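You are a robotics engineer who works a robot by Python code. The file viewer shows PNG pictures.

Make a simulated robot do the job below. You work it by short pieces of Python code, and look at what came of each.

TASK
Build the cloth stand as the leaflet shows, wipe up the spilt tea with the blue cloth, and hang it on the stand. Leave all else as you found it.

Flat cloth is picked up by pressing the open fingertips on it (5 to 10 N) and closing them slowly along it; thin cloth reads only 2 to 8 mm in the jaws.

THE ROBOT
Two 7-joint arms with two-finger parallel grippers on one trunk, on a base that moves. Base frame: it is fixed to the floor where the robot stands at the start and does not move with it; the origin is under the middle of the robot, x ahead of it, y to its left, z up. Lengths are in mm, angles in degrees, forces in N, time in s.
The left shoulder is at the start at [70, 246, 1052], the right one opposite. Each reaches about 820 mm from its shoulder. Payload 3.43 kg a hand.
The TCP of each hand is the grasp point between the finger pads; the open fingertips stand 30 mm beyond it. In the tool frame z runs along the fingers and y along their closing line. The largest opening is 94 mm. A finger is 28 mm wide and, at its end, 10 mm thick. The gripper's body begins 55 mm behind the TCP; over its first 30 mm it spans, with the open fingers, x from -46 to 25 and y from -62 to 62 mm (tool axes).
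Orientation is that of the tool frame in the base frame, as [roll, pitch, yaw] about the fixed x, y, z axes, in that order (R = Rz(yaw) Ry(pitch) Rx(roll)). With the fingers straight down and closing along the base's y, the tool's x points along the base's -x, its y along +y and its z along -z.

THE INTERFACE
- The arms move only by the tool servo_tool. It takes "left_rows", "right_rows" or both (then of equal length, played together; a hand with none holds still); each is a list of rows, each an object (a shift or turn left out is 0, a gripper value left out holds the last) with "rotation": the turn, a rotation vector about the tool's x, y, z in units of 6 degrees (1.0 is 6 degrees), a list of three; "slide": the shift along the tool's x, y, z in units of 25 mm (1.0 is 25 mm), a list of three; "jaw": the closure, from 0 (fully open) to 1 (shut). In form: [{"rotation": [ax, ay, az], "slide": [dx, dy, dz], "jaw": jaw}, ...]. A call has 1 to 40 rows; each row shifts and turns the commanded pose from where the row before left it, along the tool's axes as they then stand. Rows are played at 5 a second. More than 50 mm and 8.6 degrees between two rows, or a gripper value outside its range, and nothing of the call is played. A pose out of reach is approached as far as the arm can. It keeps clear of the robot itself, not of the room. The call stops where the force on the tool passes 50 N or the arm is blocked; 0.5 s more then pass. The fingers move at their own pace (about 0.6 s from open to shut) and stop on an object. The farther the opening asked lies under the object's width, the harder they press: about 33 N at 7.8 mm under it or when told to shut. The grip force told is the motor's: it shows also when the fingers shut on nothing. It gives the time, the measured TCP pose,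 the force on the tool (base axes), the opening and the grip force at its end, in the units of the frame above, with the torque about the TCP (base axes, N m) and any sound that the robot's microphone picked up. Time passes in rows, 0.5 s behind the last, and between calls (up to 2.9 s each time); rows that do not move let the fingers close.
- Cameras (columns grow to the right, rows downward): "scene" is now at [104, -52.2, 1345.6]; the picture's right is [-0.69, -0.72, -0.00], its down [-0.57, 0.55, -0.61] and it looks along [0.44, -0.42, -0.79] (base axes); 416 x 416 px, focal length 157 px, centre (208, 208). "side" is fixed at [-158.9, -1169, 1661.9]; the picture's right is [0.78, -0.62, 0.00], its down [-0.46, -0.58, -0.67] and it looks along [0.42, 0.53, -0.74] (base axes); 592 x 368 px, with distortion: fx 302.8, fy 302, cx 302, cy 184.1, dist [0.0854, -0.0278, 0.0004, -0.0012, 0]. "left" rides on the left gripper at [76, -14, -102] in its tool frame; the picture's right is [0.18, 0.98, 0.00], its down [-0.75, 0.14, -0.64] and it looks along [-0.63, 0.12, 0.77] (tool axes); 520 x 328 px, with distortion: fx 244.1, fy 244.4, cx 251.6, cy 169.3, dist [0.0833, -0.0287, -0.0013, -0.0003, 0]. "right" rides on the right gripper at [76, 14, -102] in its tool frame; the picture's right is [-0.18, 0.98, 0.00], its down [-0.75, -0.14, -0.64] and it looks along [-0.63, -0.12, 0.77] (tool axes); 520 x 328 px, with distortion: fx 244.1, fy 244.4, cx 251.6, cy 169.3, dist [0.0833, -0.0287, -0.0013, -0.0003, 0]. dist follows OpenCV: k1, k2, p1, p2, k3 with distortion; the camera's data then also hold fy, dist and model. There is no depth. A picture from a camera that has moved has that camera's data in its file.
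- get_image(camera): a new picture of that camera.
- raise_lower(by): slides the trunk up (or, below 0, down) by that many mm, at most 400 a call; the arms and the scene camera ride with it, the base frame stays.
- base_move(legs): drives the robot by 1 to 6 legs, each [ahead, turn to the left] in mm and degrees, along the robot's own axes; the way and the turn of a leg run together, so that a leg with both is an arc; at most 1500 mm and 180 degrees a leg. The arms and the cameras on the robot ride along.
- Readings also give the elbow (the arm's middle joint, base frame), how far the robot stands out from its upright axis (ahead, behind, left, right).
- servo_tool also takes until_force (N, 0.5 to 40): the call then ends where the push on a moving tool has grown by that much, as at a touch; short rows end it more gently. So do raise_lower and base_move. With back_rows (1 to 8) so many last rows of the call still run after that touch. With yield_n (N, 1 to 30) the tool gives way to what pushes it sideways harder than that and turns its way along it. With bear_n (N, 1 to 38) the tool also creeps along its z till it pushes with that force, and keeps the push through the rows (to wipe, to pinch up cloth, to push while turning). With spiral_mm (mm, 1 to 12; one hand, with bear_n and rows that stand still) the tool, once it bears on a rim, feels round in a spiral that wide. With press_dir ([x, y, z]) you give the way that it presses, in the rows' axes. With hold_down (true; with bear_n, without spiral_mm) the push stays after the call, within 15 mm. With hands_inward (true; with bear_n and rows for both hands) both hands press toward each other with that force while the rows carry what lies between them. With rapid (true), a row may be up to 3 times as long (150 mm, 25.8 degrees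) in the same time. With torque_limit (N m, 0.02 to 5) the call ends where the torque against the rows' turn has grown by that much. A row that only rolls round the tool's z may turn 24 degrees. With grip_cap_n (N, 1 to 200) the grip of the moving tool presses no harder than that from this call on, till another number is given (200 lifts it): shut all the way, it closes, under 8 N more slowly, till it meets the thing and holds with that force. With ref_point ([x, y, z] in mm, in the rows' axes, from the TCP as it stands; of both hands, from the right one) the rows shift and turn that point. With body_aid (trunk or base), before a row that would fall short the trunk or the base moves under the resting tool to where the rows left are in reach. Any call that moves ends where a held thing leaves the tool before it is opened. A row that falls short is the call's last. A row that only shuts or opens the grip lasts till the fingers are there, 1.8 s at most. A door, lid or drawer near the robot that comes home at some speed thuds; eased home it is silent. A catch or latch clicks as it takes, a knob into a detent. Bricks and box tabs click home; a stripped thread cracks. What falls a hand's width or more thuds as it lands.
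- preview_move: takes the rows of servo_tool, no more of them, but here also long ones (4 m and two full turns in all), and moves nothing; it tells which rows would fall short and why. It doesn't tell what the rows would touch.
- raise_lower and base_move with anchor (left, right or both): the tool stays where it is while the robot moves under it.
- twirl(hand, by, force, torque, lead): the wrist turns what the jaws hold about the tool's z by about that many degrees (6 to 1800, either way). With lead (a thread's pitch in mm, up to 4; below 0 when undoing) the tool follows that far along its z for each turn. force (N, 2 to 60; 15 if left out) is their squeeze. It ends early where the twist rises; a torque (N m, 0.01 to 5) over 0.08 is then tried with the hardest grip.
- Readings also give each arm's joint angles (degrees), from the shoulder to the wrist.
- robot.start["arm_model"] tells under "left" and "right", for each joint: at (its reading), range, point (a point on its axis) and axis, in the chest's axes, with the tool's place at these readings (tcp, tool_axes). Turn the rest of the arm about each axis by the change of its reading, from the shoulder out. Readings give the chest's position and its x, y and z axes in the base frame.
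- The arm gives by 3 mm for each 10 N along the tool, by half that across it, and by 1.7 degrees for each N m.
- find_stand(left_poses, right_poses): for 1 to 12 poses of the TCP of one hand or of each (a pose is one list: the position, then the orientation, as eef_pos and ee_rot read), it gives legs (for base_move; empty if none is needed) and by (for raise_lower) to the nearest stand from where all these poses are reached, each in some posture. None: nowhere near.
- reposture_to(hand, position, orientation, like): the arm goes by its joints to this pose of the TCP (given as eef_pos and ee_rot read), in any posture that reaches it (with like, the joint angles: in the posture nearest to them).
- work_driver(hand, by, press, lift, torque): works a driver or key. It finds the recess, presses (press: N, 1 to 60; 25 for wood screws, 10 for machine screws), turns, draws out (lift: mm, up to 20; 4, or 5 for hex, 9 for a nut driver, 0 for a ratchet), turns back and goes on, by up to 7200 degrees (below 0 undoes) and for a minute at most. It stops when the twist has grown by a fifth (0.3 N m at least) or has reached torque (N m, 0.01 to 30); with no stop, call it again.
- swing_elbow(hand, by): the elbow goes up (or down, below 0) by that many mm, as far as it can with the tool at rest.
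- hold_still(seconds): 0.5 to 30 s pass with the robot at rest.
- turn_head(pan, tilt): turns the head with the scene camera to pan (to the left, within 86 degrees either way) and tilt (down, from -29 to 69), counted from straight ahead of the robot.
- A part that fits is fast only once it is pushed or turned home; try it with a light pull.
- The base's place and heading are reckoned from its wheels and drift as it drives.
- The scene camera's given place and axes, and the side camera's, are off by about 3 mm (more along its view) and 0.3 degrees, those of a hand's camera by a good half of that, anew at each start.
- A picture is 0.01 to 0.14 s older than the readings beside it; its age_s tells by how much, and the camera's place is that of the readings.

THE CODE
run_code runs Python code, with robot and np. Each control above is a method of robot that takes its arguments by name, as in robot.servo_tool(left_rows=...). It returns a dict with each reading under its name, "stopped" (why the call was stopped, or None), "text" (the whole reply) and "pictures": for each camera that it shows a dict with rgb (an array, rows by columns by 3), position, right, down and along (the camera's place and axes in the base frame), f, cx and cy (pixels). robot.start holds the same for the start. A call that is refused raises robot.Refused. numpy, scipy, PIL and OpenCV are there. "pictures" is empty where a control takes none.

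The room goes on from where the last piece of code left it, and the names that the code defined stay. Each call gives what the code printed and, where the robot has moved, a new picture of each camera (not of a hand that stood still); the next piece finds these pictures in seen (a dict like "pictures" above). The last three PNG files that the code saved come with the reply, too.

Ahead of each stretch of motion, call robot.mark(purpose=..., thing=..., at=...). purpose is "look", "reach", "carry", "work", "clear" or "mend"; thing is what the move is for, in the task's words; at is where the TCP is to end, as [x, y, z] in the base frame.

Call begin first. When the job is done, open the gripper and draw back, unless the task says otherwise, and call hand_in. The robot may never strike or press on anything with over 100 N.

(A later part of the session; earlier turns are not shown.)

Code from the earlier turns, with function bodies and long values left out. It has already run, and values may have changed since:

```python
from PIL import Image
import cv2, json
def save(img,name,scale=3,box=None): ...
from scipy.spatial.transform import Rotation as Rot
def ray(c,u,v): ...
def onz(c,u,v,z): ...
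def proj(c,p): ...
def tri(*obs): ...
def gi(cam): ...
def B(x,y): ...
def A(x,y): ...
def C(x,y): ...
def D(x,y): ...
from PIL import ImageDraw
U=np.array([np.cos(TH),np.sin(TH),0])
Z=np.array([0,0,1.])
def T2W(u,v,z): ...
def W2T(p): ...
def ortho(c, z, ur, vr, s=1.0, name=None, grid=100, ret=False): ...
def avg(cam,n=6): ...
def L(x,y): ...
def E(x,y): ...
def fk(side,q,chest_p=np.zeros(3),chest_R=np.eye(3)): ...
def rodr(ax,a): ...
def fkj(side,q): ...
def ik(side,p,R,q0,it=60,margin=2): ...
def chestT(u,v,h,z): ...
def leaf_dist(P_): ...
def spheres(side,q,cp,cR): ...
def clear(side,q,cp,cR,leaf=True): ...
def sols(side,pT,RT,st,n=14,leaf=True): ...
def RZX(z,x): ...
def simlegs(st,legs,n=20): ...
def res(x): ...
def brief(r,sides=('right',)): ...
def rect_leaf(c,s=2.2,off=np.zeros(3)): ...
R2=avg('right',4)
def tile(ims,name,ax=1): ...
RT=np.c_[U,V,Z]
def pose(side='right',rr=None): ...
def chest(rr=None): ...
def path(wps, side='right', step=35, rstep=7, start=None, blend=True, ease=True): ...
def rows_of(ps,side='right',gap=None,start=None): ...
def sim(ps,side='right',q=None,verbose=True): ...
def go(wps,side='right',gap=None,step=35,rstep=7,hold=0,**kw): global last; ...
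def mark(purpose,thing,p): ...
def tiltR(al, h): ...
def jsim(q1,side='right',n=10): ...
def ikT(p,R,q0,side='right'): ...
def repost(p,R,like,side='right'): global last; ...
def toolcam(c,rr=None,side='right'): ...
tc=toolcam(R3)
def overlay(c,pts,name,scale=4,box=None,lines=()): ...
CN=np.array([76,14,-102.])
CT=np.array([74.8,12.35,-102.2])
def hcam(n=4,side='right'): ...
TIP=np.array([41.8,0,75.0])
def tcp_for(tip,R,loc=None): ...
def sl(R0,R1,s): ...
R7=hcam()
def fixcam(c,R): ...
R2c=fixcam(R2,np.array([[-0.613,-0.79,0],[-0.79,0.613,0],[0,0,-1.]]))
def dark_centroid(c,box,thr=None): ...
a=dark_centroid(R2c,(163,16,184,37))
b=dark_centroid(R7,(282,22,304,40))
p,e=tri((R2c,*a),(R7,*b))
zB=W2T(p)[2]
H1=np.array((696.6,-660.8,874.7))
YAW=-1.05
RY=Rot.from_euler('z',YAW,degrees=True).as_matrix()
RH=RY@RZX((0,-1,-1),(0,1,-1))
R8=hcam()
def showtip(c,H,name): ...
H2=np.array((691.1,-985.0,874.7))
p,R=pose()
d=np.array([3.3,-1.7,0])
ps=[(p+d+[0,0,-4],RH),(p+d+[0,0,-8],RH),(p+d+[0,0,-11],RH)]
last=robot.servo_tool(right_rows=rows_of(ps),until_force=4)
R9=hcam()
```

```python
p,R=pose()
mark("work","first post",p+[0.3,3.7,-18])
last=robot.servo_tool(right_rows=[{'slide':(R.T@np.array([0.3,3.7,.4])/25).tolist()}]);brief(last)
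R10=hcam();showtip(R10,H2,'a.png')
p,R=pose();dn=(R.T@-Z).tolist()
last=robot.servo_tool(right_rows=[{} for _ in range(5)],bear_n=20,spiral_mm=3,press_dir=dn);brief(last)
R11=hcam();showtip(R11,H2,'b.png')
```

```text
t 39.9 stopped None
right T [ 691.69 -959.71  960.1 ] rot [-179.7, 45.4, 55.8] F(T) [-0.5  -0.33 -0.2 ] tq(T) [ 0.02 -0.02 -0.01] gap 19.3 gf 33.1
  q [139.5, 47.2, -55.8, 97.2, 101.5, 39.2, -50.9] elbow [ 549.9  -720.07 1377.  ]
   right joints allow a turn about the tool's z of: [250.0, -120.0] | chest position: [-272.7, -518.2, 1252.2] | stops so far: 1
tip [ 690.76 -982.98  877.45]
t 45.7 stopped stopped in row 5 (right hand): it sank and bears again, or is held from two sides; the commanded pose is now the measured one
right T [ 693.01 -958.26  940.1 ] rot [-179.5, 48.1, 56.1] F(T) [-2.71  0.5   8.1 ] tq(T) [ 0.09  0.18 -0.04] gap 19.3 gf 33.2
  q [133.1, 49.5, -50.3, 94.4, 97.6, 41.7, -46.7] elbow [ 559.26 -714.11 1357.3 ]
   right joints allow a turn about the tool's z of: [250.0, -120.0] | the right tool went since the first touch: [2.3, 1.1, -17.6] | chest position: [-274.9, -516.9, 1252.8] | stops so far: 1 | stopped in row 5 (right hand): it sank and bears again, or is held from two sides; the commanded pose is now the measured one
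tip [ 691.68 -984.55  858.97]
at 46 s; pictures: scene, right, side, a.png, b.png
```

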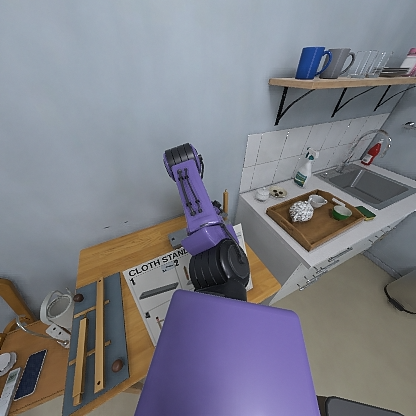

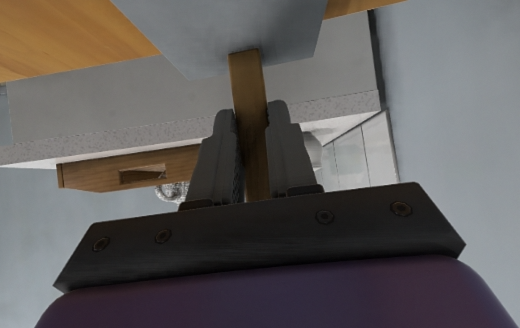

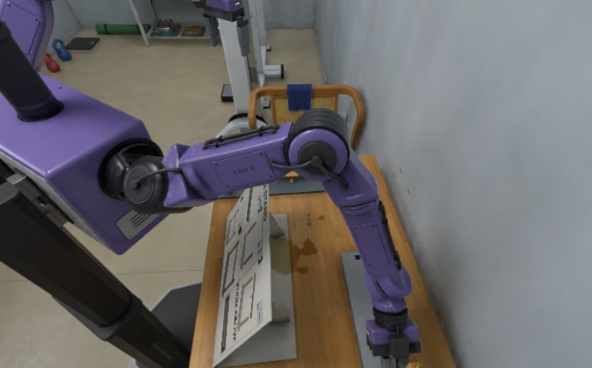

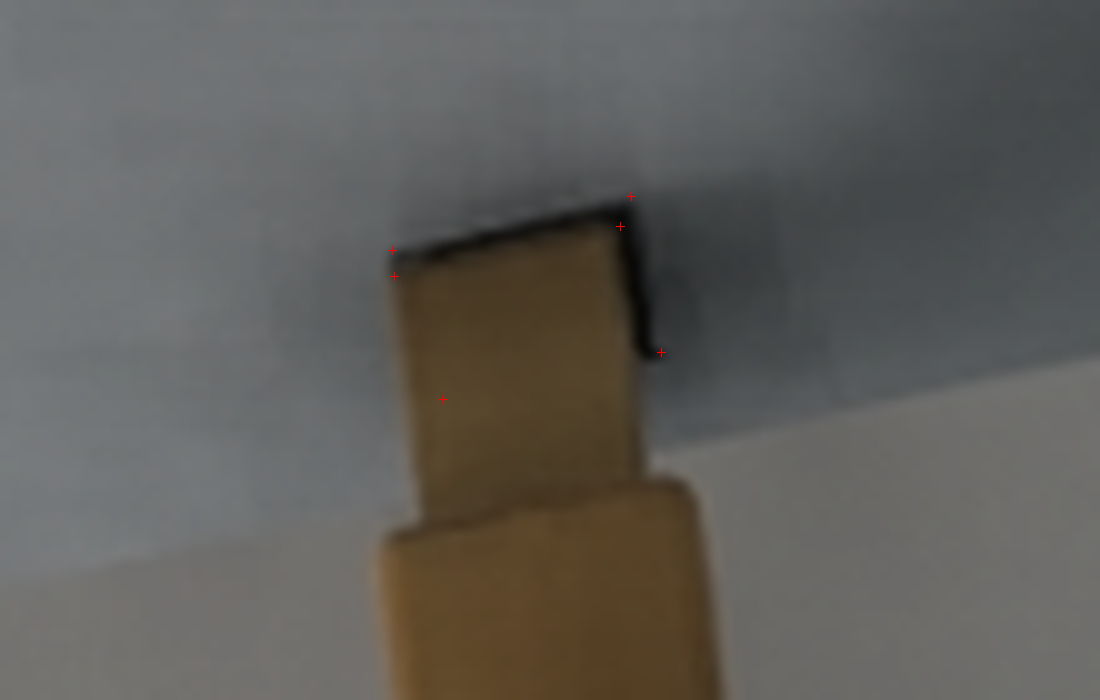

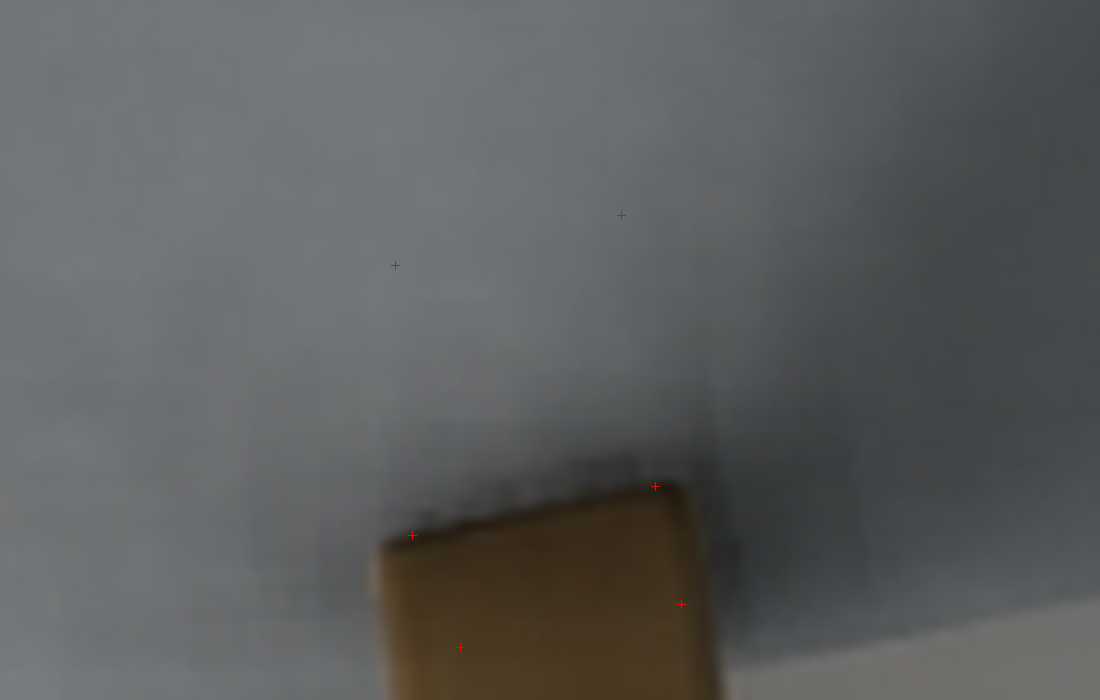

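```python
p,R=pose();mid=TIP-9*np.array([.707,0,.707]);c0=p+R@mid
RHp=Rot.from_rotvec(np.radians(0)*U).as_matrix()@RH
ps=[(c0-sl(R,RH,s)@mid+[0,0,.5],sl(R,RH,s)) for s in (.5,1)]
last=robot.servo_tool(right_rows=rows_of(ps));brief(last)
p,R=pose()
last=robot.servo_tool(right_rows=[{'slide':(R.T@np.array([0,0,-2.])/25).tolist()} for _ in range(5)],until_force=26);brief(last)
R12=hcam();showtip(R12,H2,'a.png');print(last['text'])
```

```text
t 46.6 stopped None
right T [ 692.52 -961.55  940.7 ] rot [180.0, 44.8, 55.9] F(T) [-2.5   1.83  5.1 ] tq(T) [ 0.06  0.07 -0.04] gap 19.3 gf 33.3
  q [137.4, 50.3, -53.6, 95.0, 99.1, 38.7, -48.7] elbow [ 552.92 -726.93 1363.2 ]
   right joints allow a turn about the tool's z of: [250.0, -120.0] | chest position: [-273.7, -517.2, 1252.8] | stops so far: 1
t 48.1 stopped None
right T [ 691.9  -960.41  940.3 ] rot [179.7, 45.9, 55.8] F(T) [-2.57  0.84 26.7 ] tq(T) [-0.3   0.24 -0.08] gap 19.3 gf 33.4
  q [135.7, 50.9, -52.1, 93.9, 98.3, 39.7, -48.0] elbow [ 557.8  -724.36 1357.7 ]
   right joints allow a turn about the tool's z of: [250.0, -120.0] | chest position: [-276.8, -513.9, 1252.0] | stops so far: 1
tip [ 691.86 -984.64  858.56]
time: 48.1
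left_eef_pos: [212.3, -384.4, 1311.7]
left_ee_rot: [-179.6, 0.1, -160.9]
left_ft_force: [-0.1, 0.4, -0.3]
left_torque: [0.02, 0.0, -0.03]
left_finger_gap: 94.0
left_grasp_force: 0.2
left_joint angles: [146.3, -10.3, 41.8, 58.2, 20.1, -109.1, 75.7]
left_elbow: [-97.9, -273.2, 1475.6]
right_eef_pos: [57.2, -1182.3, 940.3]
right_ee_rot: [179.7, 45.9, 55.8]
right_ft_force: [-1.7, 2.1, 26.7]
right_torque: [-0.12, 0.37, -0.08]
right_finger_gap: 19.3
right_grasp_force: 33.4
right_joint angles: [135.7, 50.9, -52.1, 93.9, 98.3, 39.7, -48.0]
right_elbow: [73.3, -911.3, 1357.7]
right joints allow a turn about the tool's z of: [250.0, -120.0]
trunk travel left (down, up): [-833.0, 7.0]
robot x, y, heading: [-276.3, -517.8, 19.2]
stands out: [556.0, 272.0, 315.0, 771.0]
chest position: [-276.8, -513.9, 1252.0]
chest axes: [[0.945, 0.3271, 0.0005], [-0.3271, 0.945, -0.0048], [-0.0021, 0.0043, 1.0]]
head pan, tilt: [-79.9, 42.1]
stops so far: 1
at 48 s; pictures: scene, left, side, a.png
```

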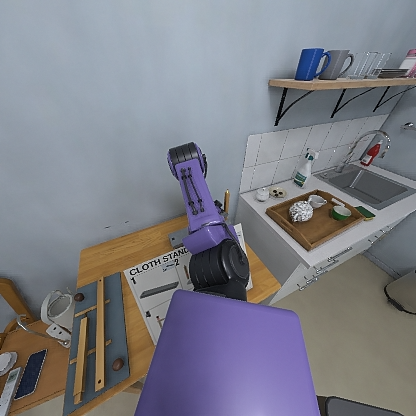

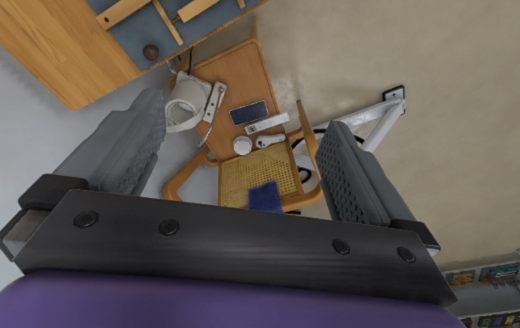

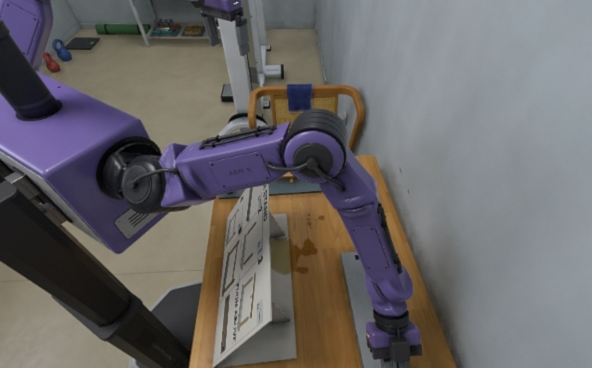

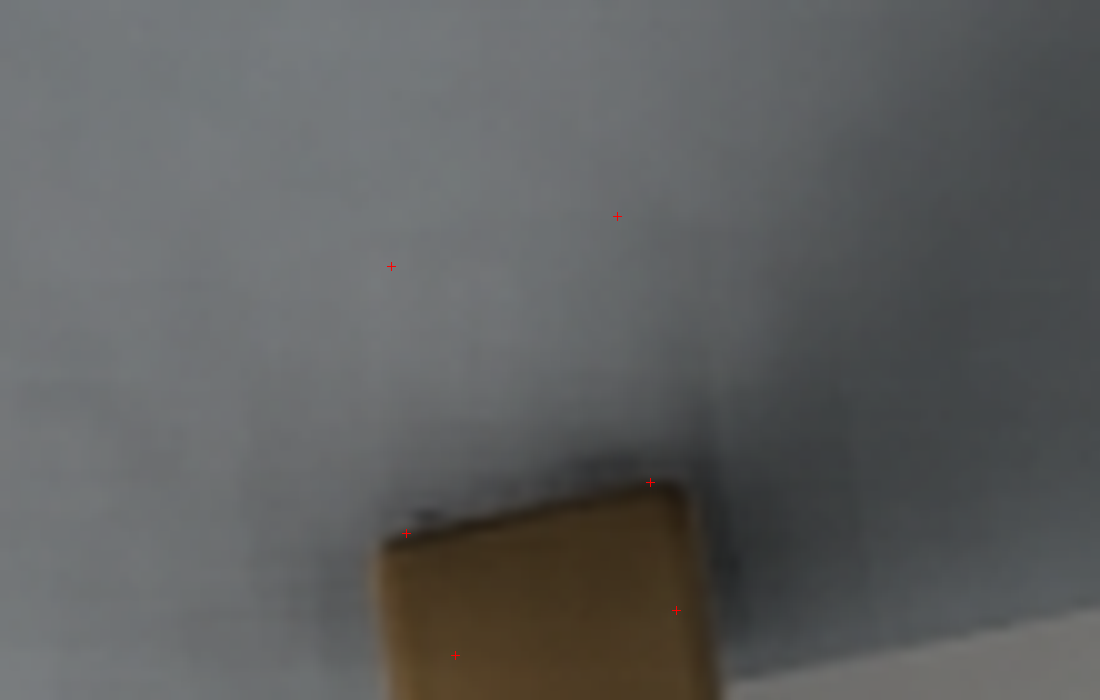

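```python
p,R=pose()
last=robot.servo_tool(right_rows=[{'slide':(R.T@np.array([0,0,z])/25).tolist()} for z in (5,5,3,2)]+[{},{},{}]);brief(last)
R13=hcam();showtip(R13,H2,'a.png')
```

```text
t 49.5 stopped None
right T [ 693.95 -963.01  942.5 ] rot [-179.6, 44.4, 56.2] F(T) [-3.42  1.59 -2.3 ] tq(T) [ 0.15  0.21 -0.07] gap 19.3 gf 33.0
  q [138.6, 50.3, -54.3, 95.0, 99.7, 39.0, -50.1] elbow [ 552.62 -728.68 1364.4 ]
   right joints allow a turn about the tool's z of: [250.0, -120.0] | chest position: [-272.3, -518.7, 1252.4] | stops so far: 1
tip [ 692.37 -984.47  859.75]
at 50 s; pictures: scene, left, side, a.png
```

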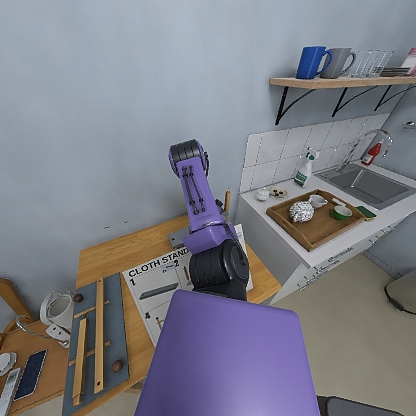

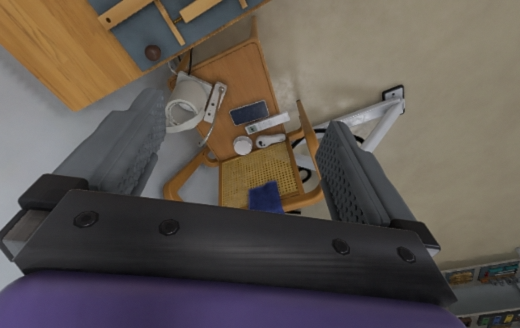

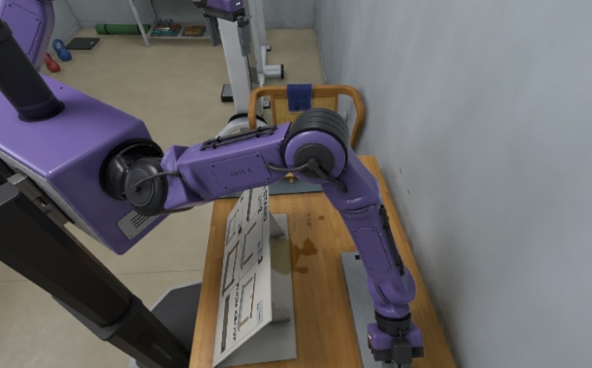

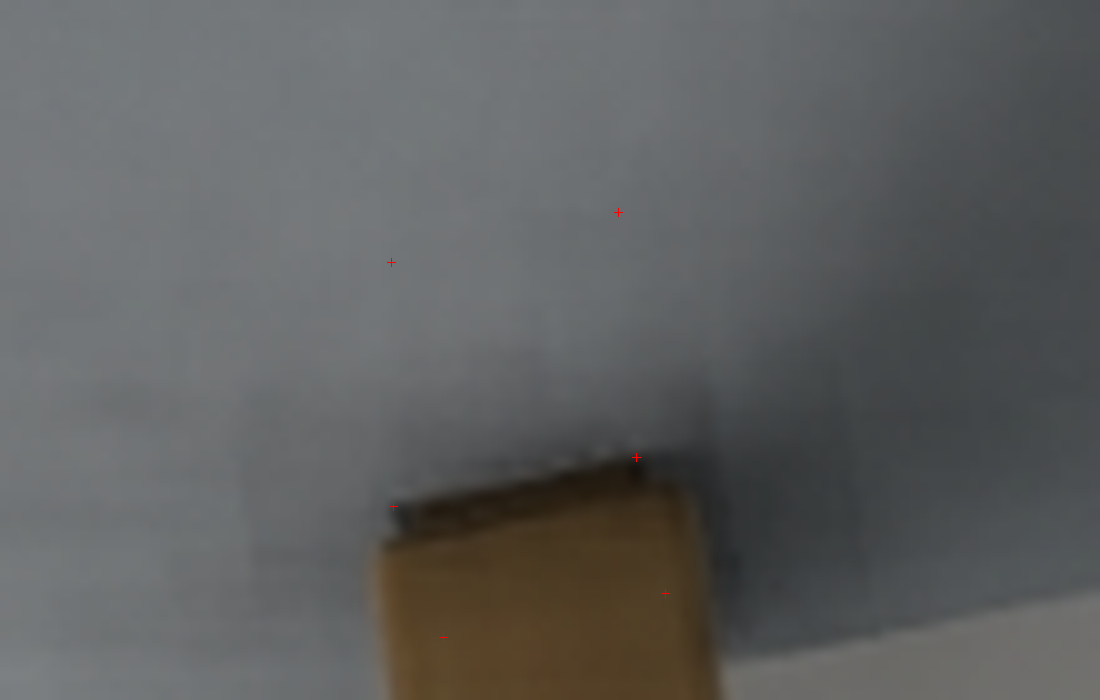

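```python
tcx=dict(tc);tcx['position']=CT.copy()
nomR=np.array([-0.1843,0.9829,0]);
ax_d=np.array([1,0,1])/np.sqrt(2);ax_n=np.array([1,0,-1])/np.sqrt(2)
def face_ortho(c,off,s=14,ar=(-32,4),yr=(-16,16)):
    aa=ar[0]+(np.arange(int((ar[1]-ar[0])*s))+.5)/s;yy=yr[0]+(np.arange(int((yr[1]-yr[0])*s))+.5)/s
    A_,Y_=np.meshgrid(aa,yy,indexing='ij')
    pts=TIP+A_[...,None]*ax_d+Y_[...,None]*np.array([0,1,0])+off*ax_n
    px=proj(tcx,pts.reshape(-1,3)).reshape(*A_.shape,2).astype(np.float32)
    im=cv2.remap(c['rgb'],px[...,0],px[...,1],cv2.INTER_CUBIC);im=np.clip(im.astype(float)*2.2,0,255).astype(np.uint8)
    I=Image.fromarray(im);d=ImageDraw.Draw(I)
    for a in range(ar[0],ar[1],2): y=(a-ar[0])*s;d.line([(0,y),(25,y)],fill=(255,255,0));d.text((27,y-5),str(a),fill=(255,255,0))
    return I
tile([face_ortho(R10,7),face_ortho(R10,10)],'a.png')
tile([face_ortho(c,7.5) for c in (R11,R12,R13)],'b.png')
```

```text
at 50 s; pictures: a.png, b.png
```

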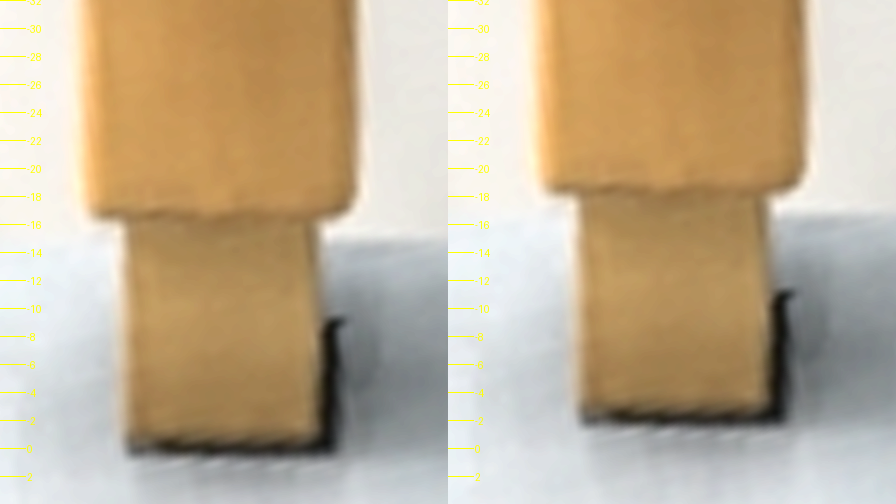

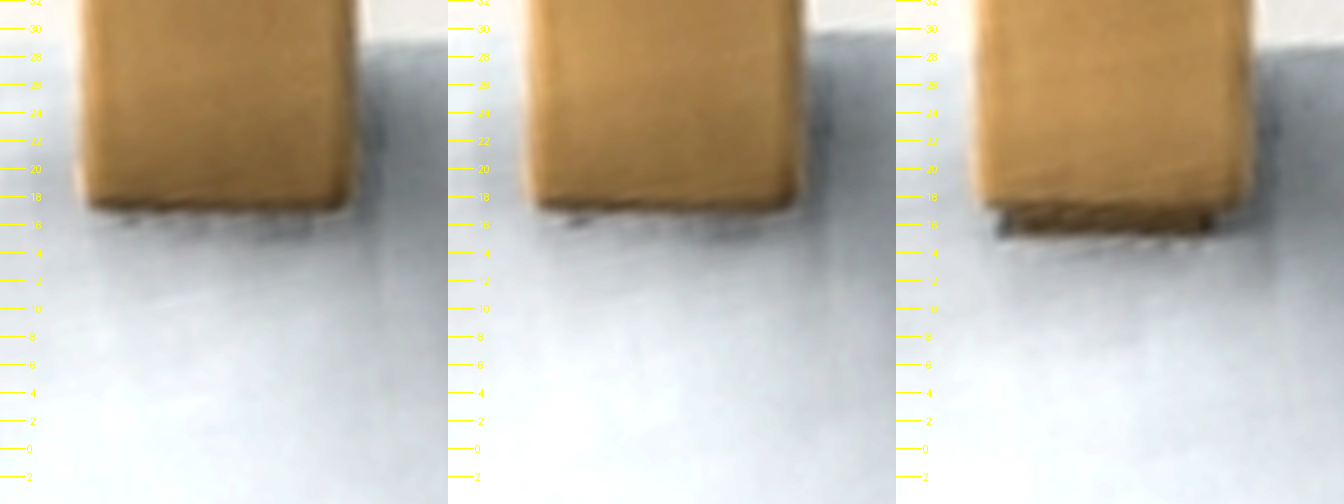

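```python
p,R=pose()
mark("work","first post",p+[-1.5,.9,-3])
last=robot.servo_tool(right_rows=[{'slide':(R.T@np.array(d)/25).tolist()} for d in ((-1.5,.9,2),(0,0,7),(0,0,7))]);brief(last)
R14=hcam();showtip(R14,H2,'a.png');face_ortho(R14,7).save('b.png')
```

```text
t 50.6 stopped None
right T [ 692.92 -963.08  959.9 ] rot [179.7, 44.8, 55.9] F(T) [ 0.35 -0.73 -1.4 ] tq(T) [0.02 0.01 0.  ] gap 19.3 gf 33.4
  q [141.0, 47.9, -56.8, 97.2, 100.2, 38.5, -50.6] elbow [ 547.6  -723.71 1378.6 ]
   right joints allow a turn about the tool's z of: [250.0, -120.0] | chest position: [-272.2, -518.9, 1252.5] | stops so far: 1
tip [ 692.98 -985.34  877.79]
at 51 s; pictures: scene, right, side, a.png, b.png
```

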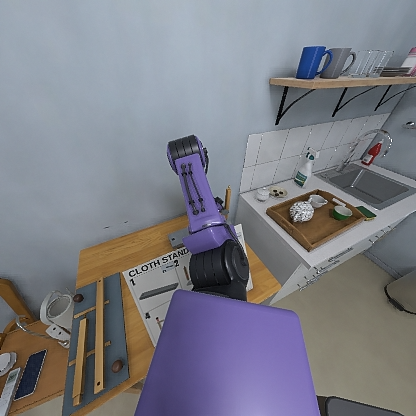

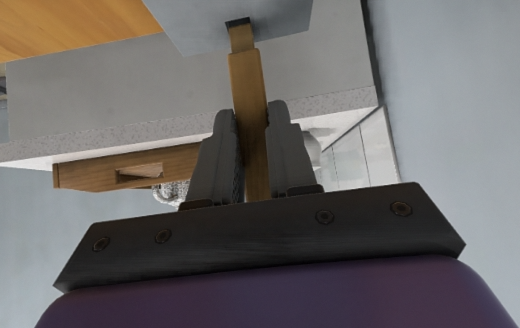

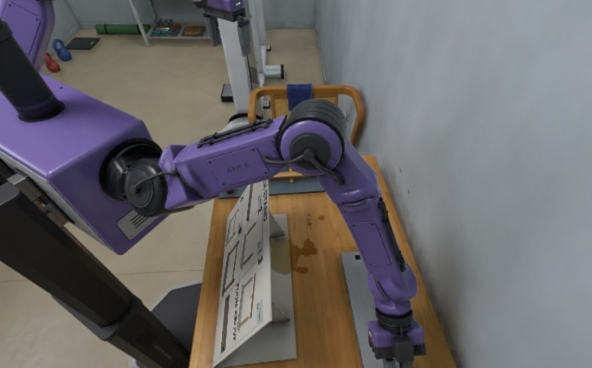

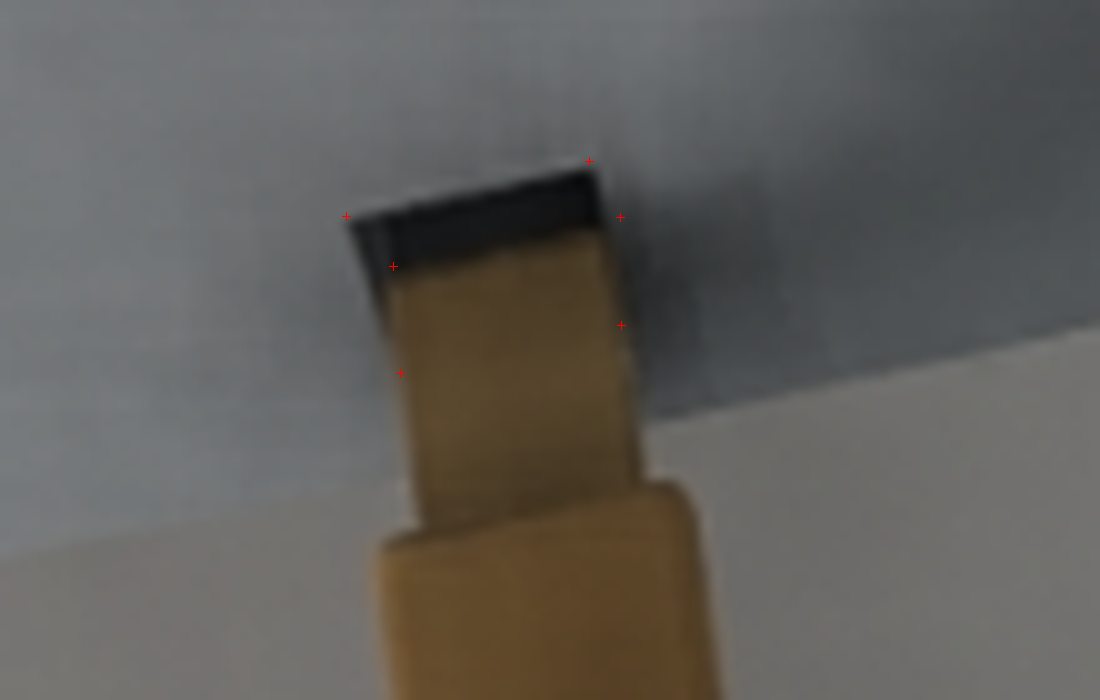

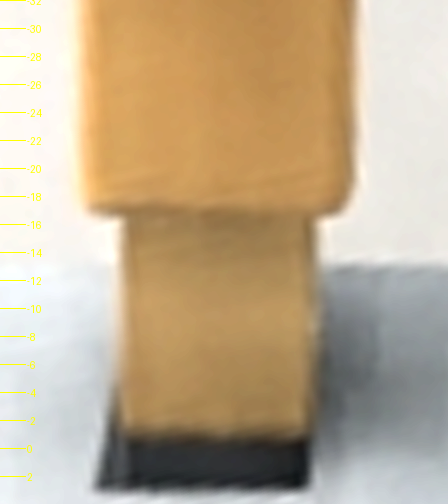

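```python
p,R=pose()
rows=[{'slide':(R.T@np.array(d)/25).tolist()} for d in [(-1.2,1.3,-.5)]+[(0,0,-3)]*4+[(0,0,-1.5)]*8]
last=robot.servo_tool(right_rows=rows,until_force=6);brief(last)
R15=hcam();showtip(R15,H2,'a.png');face_ortho(R15,7.5).save('b.png')
```

```text
t 53.8 stopped stopped in row 13 (right hand): the force on the tool changed by as much as was asked; the commanded pose now lies on the row's line, as far along as the tool got
right T [ 692.75 -961.53  941.7 ] rot [179.6, 45.1, 55.9] F(T) [ 0.13 -0.39 -1.3 ] tq(T) [-0.05  0.02 -0.01] gap 19.3 gf 33.4
  q [137.5, 49.9, -53.6, 95.8, 97.8, 38.7, -47.1] elbow [ 557.58 -722.   1363.4 ]
   right joints allow a turn about the tool's z of: [250.0, -120.0] | chest position: [-272.2, -518.8, 1252.4] | stops so far: 1 | stopped in row 13 (right hand): the force on the tool changed by as much as was asked; the commanded pose now lies on the row's line, as far along as the tool got
tip [ 692.21 -984.15  859.04]
at 54 s; pictures: scene, right, side, a.png, b.png
```

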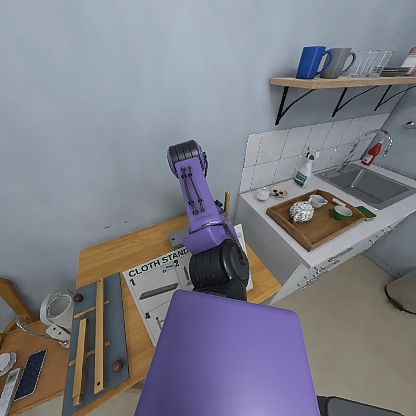

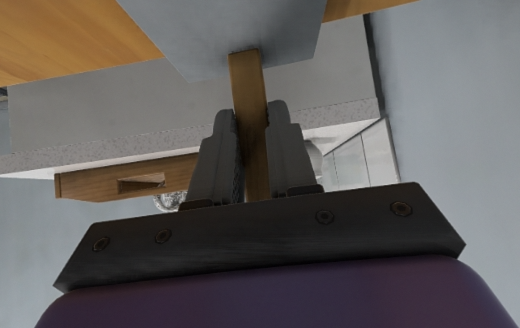

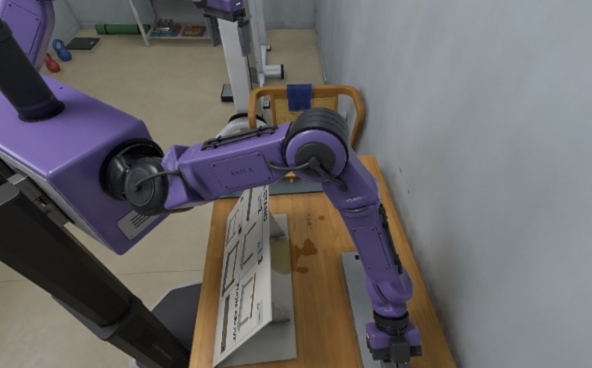

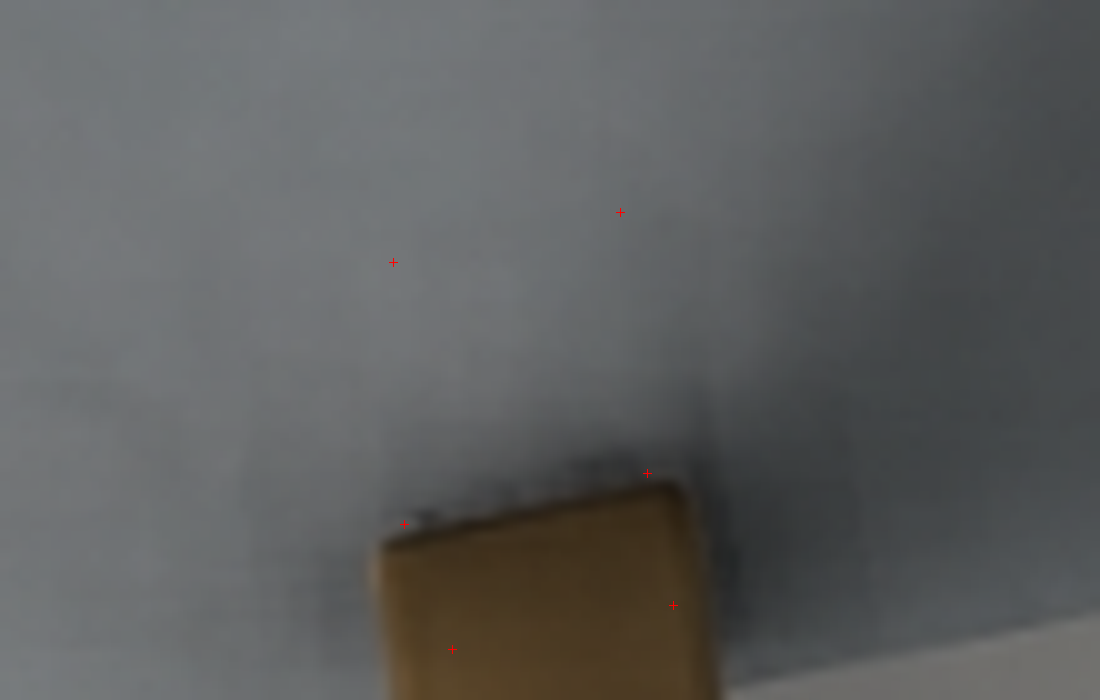

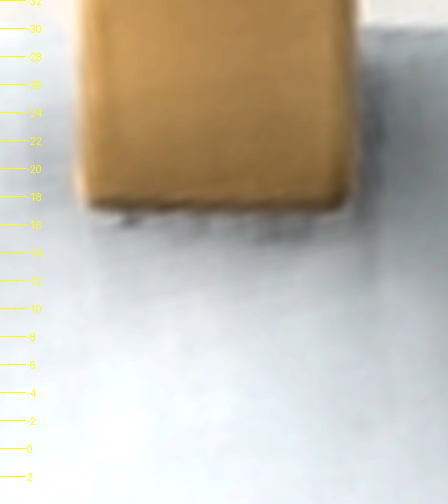

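```python
SH=TIP-17.5*ax_d
def press_post(depth,comp,n=6,uf=40,SHl=None,tail=2):
    global last
    SHl=SH if SHl is None else SHl
    p,R=pose();c0=p+R@SHl;ps=[]
    for s in (np.arange(n)+1)/n:
        Rs=R@Rot.from_rotvec(np.radians([0,comp*s,0])).as_matrix();ps.append((c0+[0,0,-depth*s]-Rs@SHl,Rs))
    print('final z axis',ps[-1][1][:,2])
    last=robot.servo_tool(right_rows=rows_of(ps)+[{}]*tail,**({'until_force':uf} if uf else {}));brief(last)
press_post(18,1.3,uf=None)
R16=hcam();showtip(R16,H2,'a.png');face_ortho(R16,7.5).save('b.png')
```

```text
final z axis [-0.01 -0.69 -0.72]
t 55.6 stopped None
right T [ 690.97 -959.34  936.4 ] rot [179.4, 45.0, 55.7] F(T) [ 1.16 -0.68 30.1 ] tq(T) [-0.46  0.12  0.01] gap 19.3 gf 33.1
  q [136.6, 51.6, -52.3, 94.1, 97.3, 39.2, -47.2] elbow [ 557.81 -728.41 1357.3 ]
   right joints allow a turn about the tool's z of: [250.0, -120.0] | chest position: [-276.3, -514.2, 1253.7] | stops so far: 1
tip [ 691.3  -982.28  853.77]
at 56 s; pictures: scene, right, left, side, a.png, b.png
```

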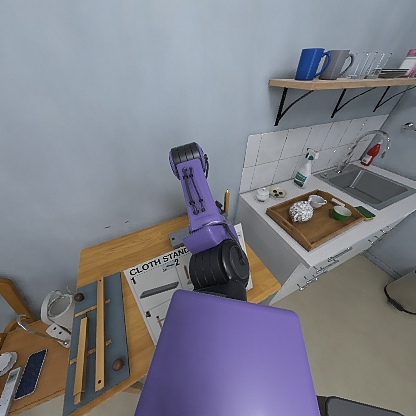

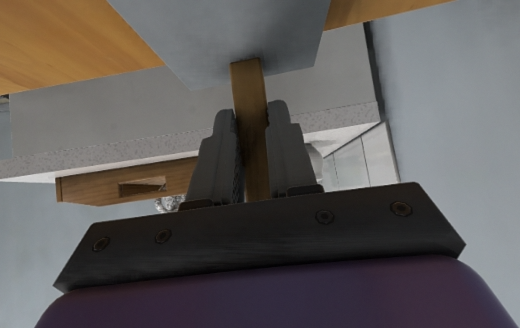

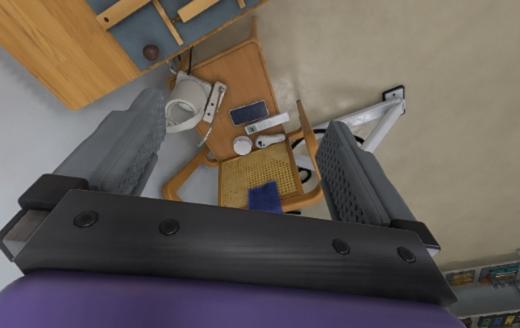

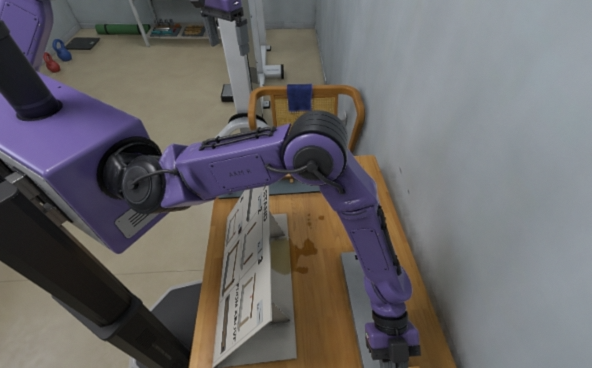

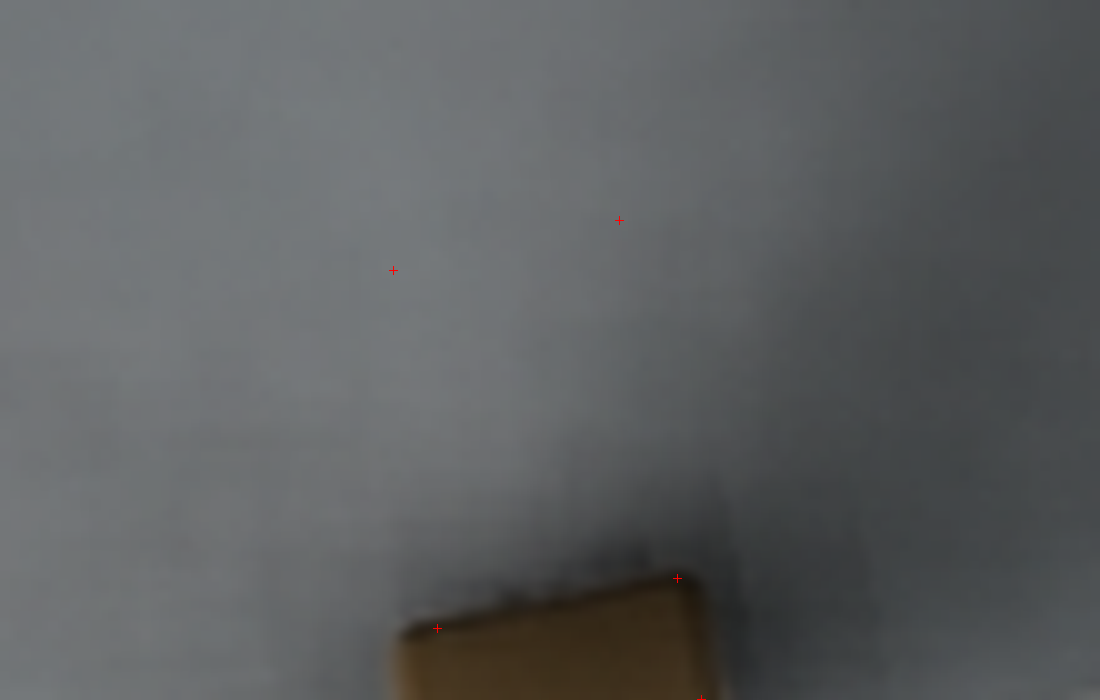

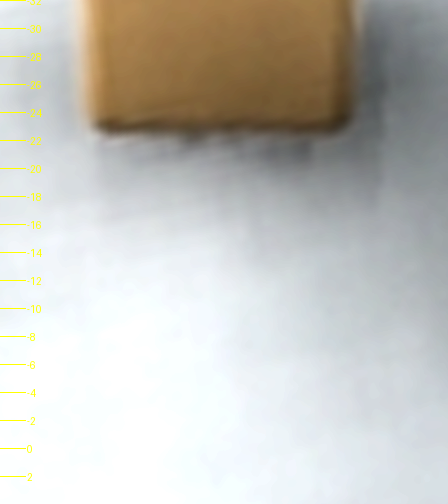

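```python
SH2=SH-5.5*ax_d
press_post(-15.5,-1.3,n=5,uf=None,SHl=SH2,tail=3)
R17=hcam();face_ortho(R17,7.5,ar=(-38,-2)).save('b.png');print(R17['tcp'])
```

```text
final z axis [-0.01 -0.72 -0.69]
t 57.3 stopped None
right T [ 692.43 -959.94  937.4 ] rot [-179.9, 44.6, 56.2] F(T) [ 1.02  1.74 -2.  ] tq(T) [ 0.22 -0.   -0.02] gap 19.3 gf 32.8
  q [138.1, 50.7, -53.7, 95.4, 98.0, 38.9, -48.1] elbow [ 556.82 -730.   1363.6 ]
   right joints allow a turn about the tool's z of: [250.0, -120.0] | chest position: [-272.2, -519.0, 1252.2] | stops so far: 1
[ 692.18 -959.85  938.28]
at 57 s; pictures: scene, left, side, b.png
```

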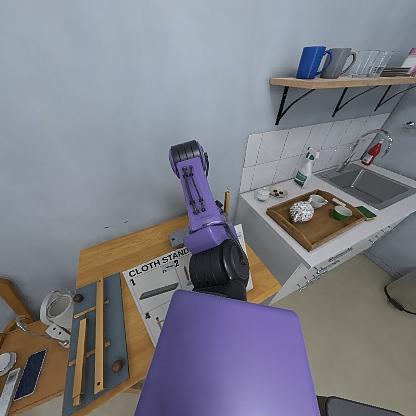

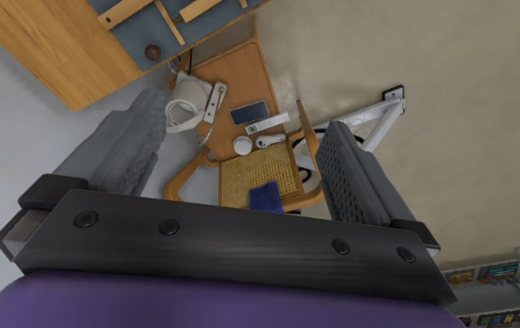

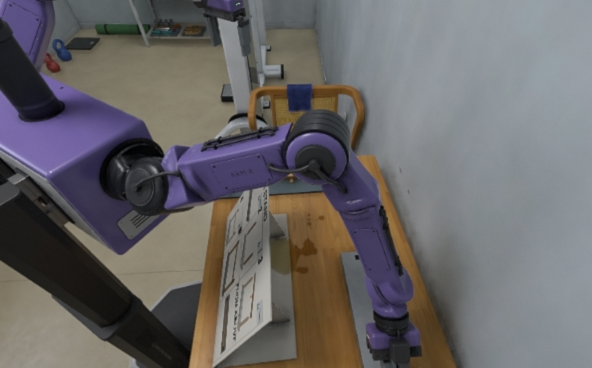

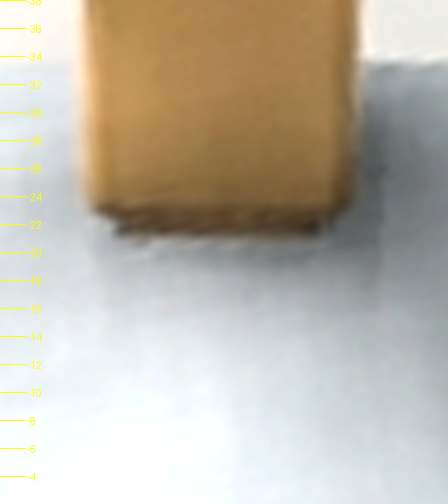

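```python
p,R=pose()
Rn=R@Rot.from_rotvec(np.radians([0,-.2,0])).as_matrix()
ps=[(p+[.4,1.0,3],Rn),(p+[.4,1.0,15],Rn),(p+[.4,1.0,28],Rn)]
last=robot.servo_tool(right_rows=rows_of(ps)+[{},{},{}]);brief(last)
R18=hcam();face_ortho(R18,7,ar=(-38,16)).save('b.png');print(R18['tcp'])
```

```text
t 58.6 stopped None
right T [ 693.9  -962.21  966.3 ] rot [-179.7, 45.0, 56.2] F(T) [ 1.35 -0.43 -1.2 ] tq(T) [-0.03  0.04  0.02] gap 19.3 gf 33.3
  q [142.5, 47.2, -57.2, 97.7, 100.0, 39.9, -51.7] elbow [ 544.23 -725.3  1383.4 ]
   right joints allow a turn about the tool's z of: [250.0, -120.0] | chest position: [-272.4, -519.4, 1252.3] | stops so far: 1
[ 693.27 -960.93  966.98]
at 59 s; pictures: scene, right, side, b.png
```

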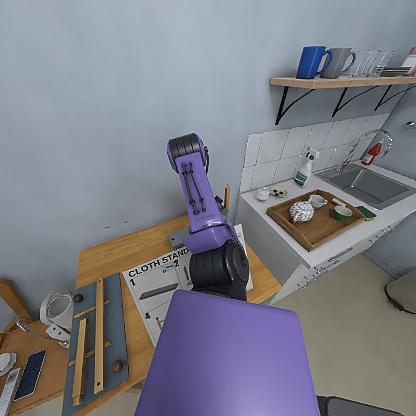

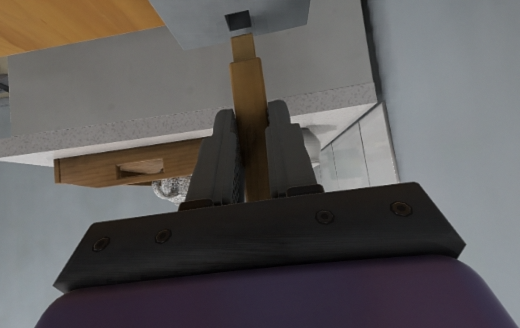

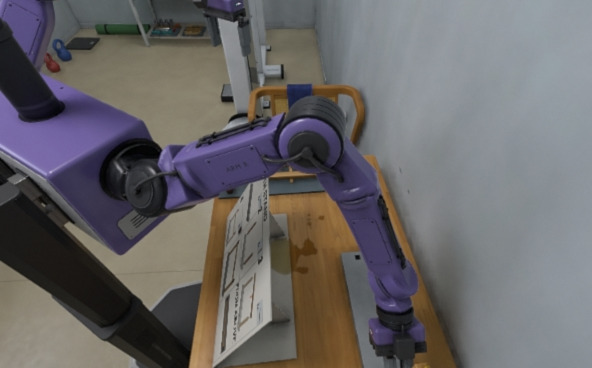

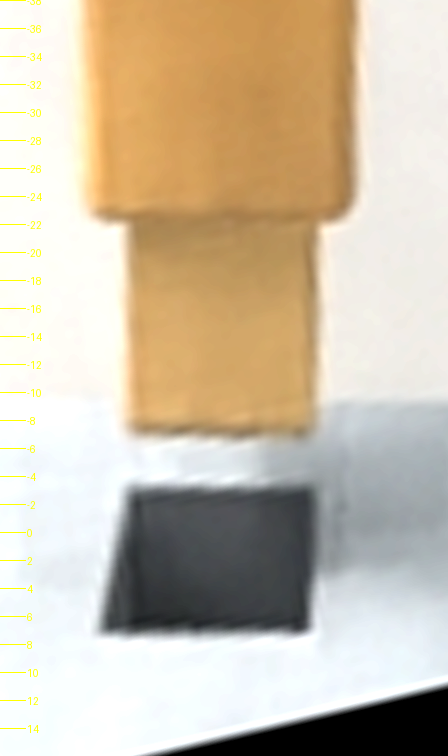

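```python
p,R=pose()
rows=[{'slide':(R.T@np.array(d)/25).tolist()} for d in [(-1.2,.8,-6),(0,0,-5)]+[(0,0,-4)]*4+[(0,0,-2)]*5]
last=robot.servo_tool(right_rows=rows,until_force=6);brief(last)
R19=hcam();print(R19['tcp'])
if last['right_eef_pos'][2]<940:
    press_post(9,0.9,n=4,uf=None,SHl=SH2,tail=5)
    R20=hcam();print(R20['tcp'])
    tile([face_ortho(c,7.5,ar=(-38,-2)) for c in (R19,R20)],'b.png')
```

```text
t 61.2 stopped stopped in row 10 (right hand): the force on the tool changed by as much as was asked; the commanded pose now lies on the row's line, as far along as the tool got
right T [ 691.02 -959.43  936.  ] rot [179.7, 44.9, 56.1] F(T) [2.03 0.36 1.3 ] tq(T) [-0.03 -0.12  0.01] gap 19.3 gf 33.6
  q [137.7, 50.7, -53.1, 95.6, 96.5, 39.2, -46.4] elbow [ 556.15 -728.06 1364.1 ]
   right joints allow a turn about the tool's z of: [250.0, -120.0] | chest position: [-272.4, -519.3, 1252.2] | stops so far: 1 | stopped in row 10 (right hand): the force on the tool changed by as much as was asked; the commanded pose now lies on the row's line, as far along as the tool got
[ 691.59 -958.63  936.82]
final z axis [-0.01 -0.69 -0.72]
t 63.1 stopped None
right T [ 690.69 -959.28  935.9 ] rot [179.2, 45.0, 55.8] F(T) [ 4.53 -1.47 19.  ] tq(T) [-0.41 -0.03  0.05] gap 19.3 gf 33.7
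  q [137.4, 51.2, -52.8, 95.1, 96.1, 39.2, -46.1] elbow [ 558.37 -727.8  1362.1 ]
   right joints allow a turn about the tool's z of: [250.0, -120.0] | chest position: [-272.5, -515.7, 1251.9] | stops so far: 1
[ 691.11 -958.56  935.84]
at 63 s; pictures: scene, right, side, b.png
```

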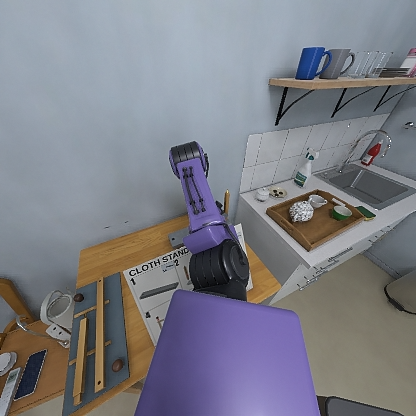

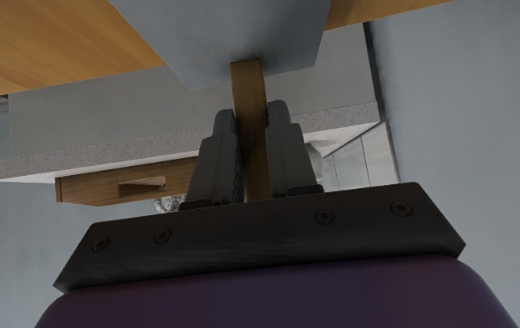

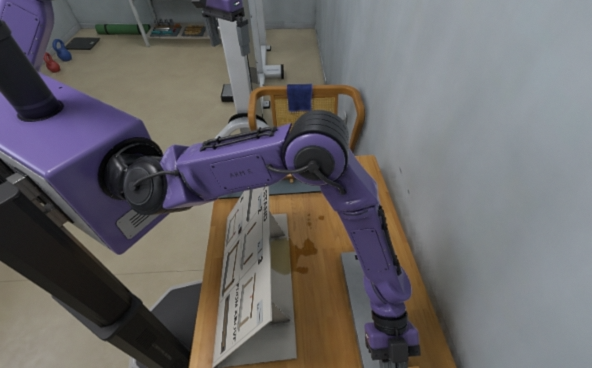

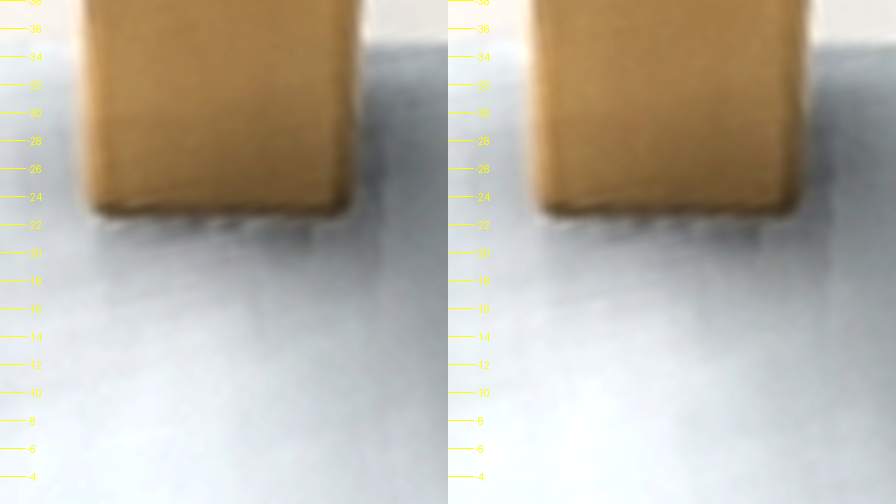

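```python
p,R=pose();c0=p+R@SH2;ps=[]
for s in (.35,.7,1):
    Rs=R@Rot.from_rotvec(np.radians([0,-.9*s,0])).as_matrix();ps.append((c0+np.array([.6,0,10.6])*s-Rs@SH2,Rs))
last=robot.servo_tool(right_rows=rows_of(ps)+[{}]*5);brief(last);Ra=hcam()
p,R=pose()
last=robot.servo_tool(right_rows=[{'slide':(R.T@np.array([0,0,.6])/25).tolist()}]*2+[{}]*5);brief(last);Rb=hcam()
print(Ra['tcp'],Rb['tcp'])
tile([face_ortho(c,7.5,ar=(-38,-2)) for c in (Ra,Rb)],'b.png')
```

```text
t 64.8 stopped None
right T [ 692.02 -959.13  937.7 ] rot [179.9, 45.1, 56.0] F(T) [-0.27  0.78 -0.7 ] tq(T) [0.08 0.05 0.01] gap 19.3 gf 33.1
  q [138.0, 50.8, -53.1, 95.3, 96.7, 39.9, -47.3] elbow [ 552.55 -727.65 1364.7 ]
   right joints allow a turn about the tool's z of: [250.0, -120.0] | chest position: [-272.3, -519.1, 1252.9] | stops so far: 1
t 66.3 stopped None
right T [ 691.77 -959.3   940.1 ] rot [179.9, 45.1, 56.0] F(T) [-0.39 -0.13  0.5 ] tq(T) [ 0.02 -0.01 -0.01] gap 19.3 gf 33.1
  q [138.2, 50.5, -53.3, 95.6, 96.8, 39.9, -47.3] elbow [ 554.18 -725.76 1361.9 ]
   right joints allow a turn about the tool's z of: [250.0, -120.0] | chest position: [-272.3, -519.3, 1252.9] | stops so far: 1
[ 692.3  -958.51  937.91] [ 692.   -958.23  940.16]
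at 66 s; pictures: scene, right, side, b.png
```

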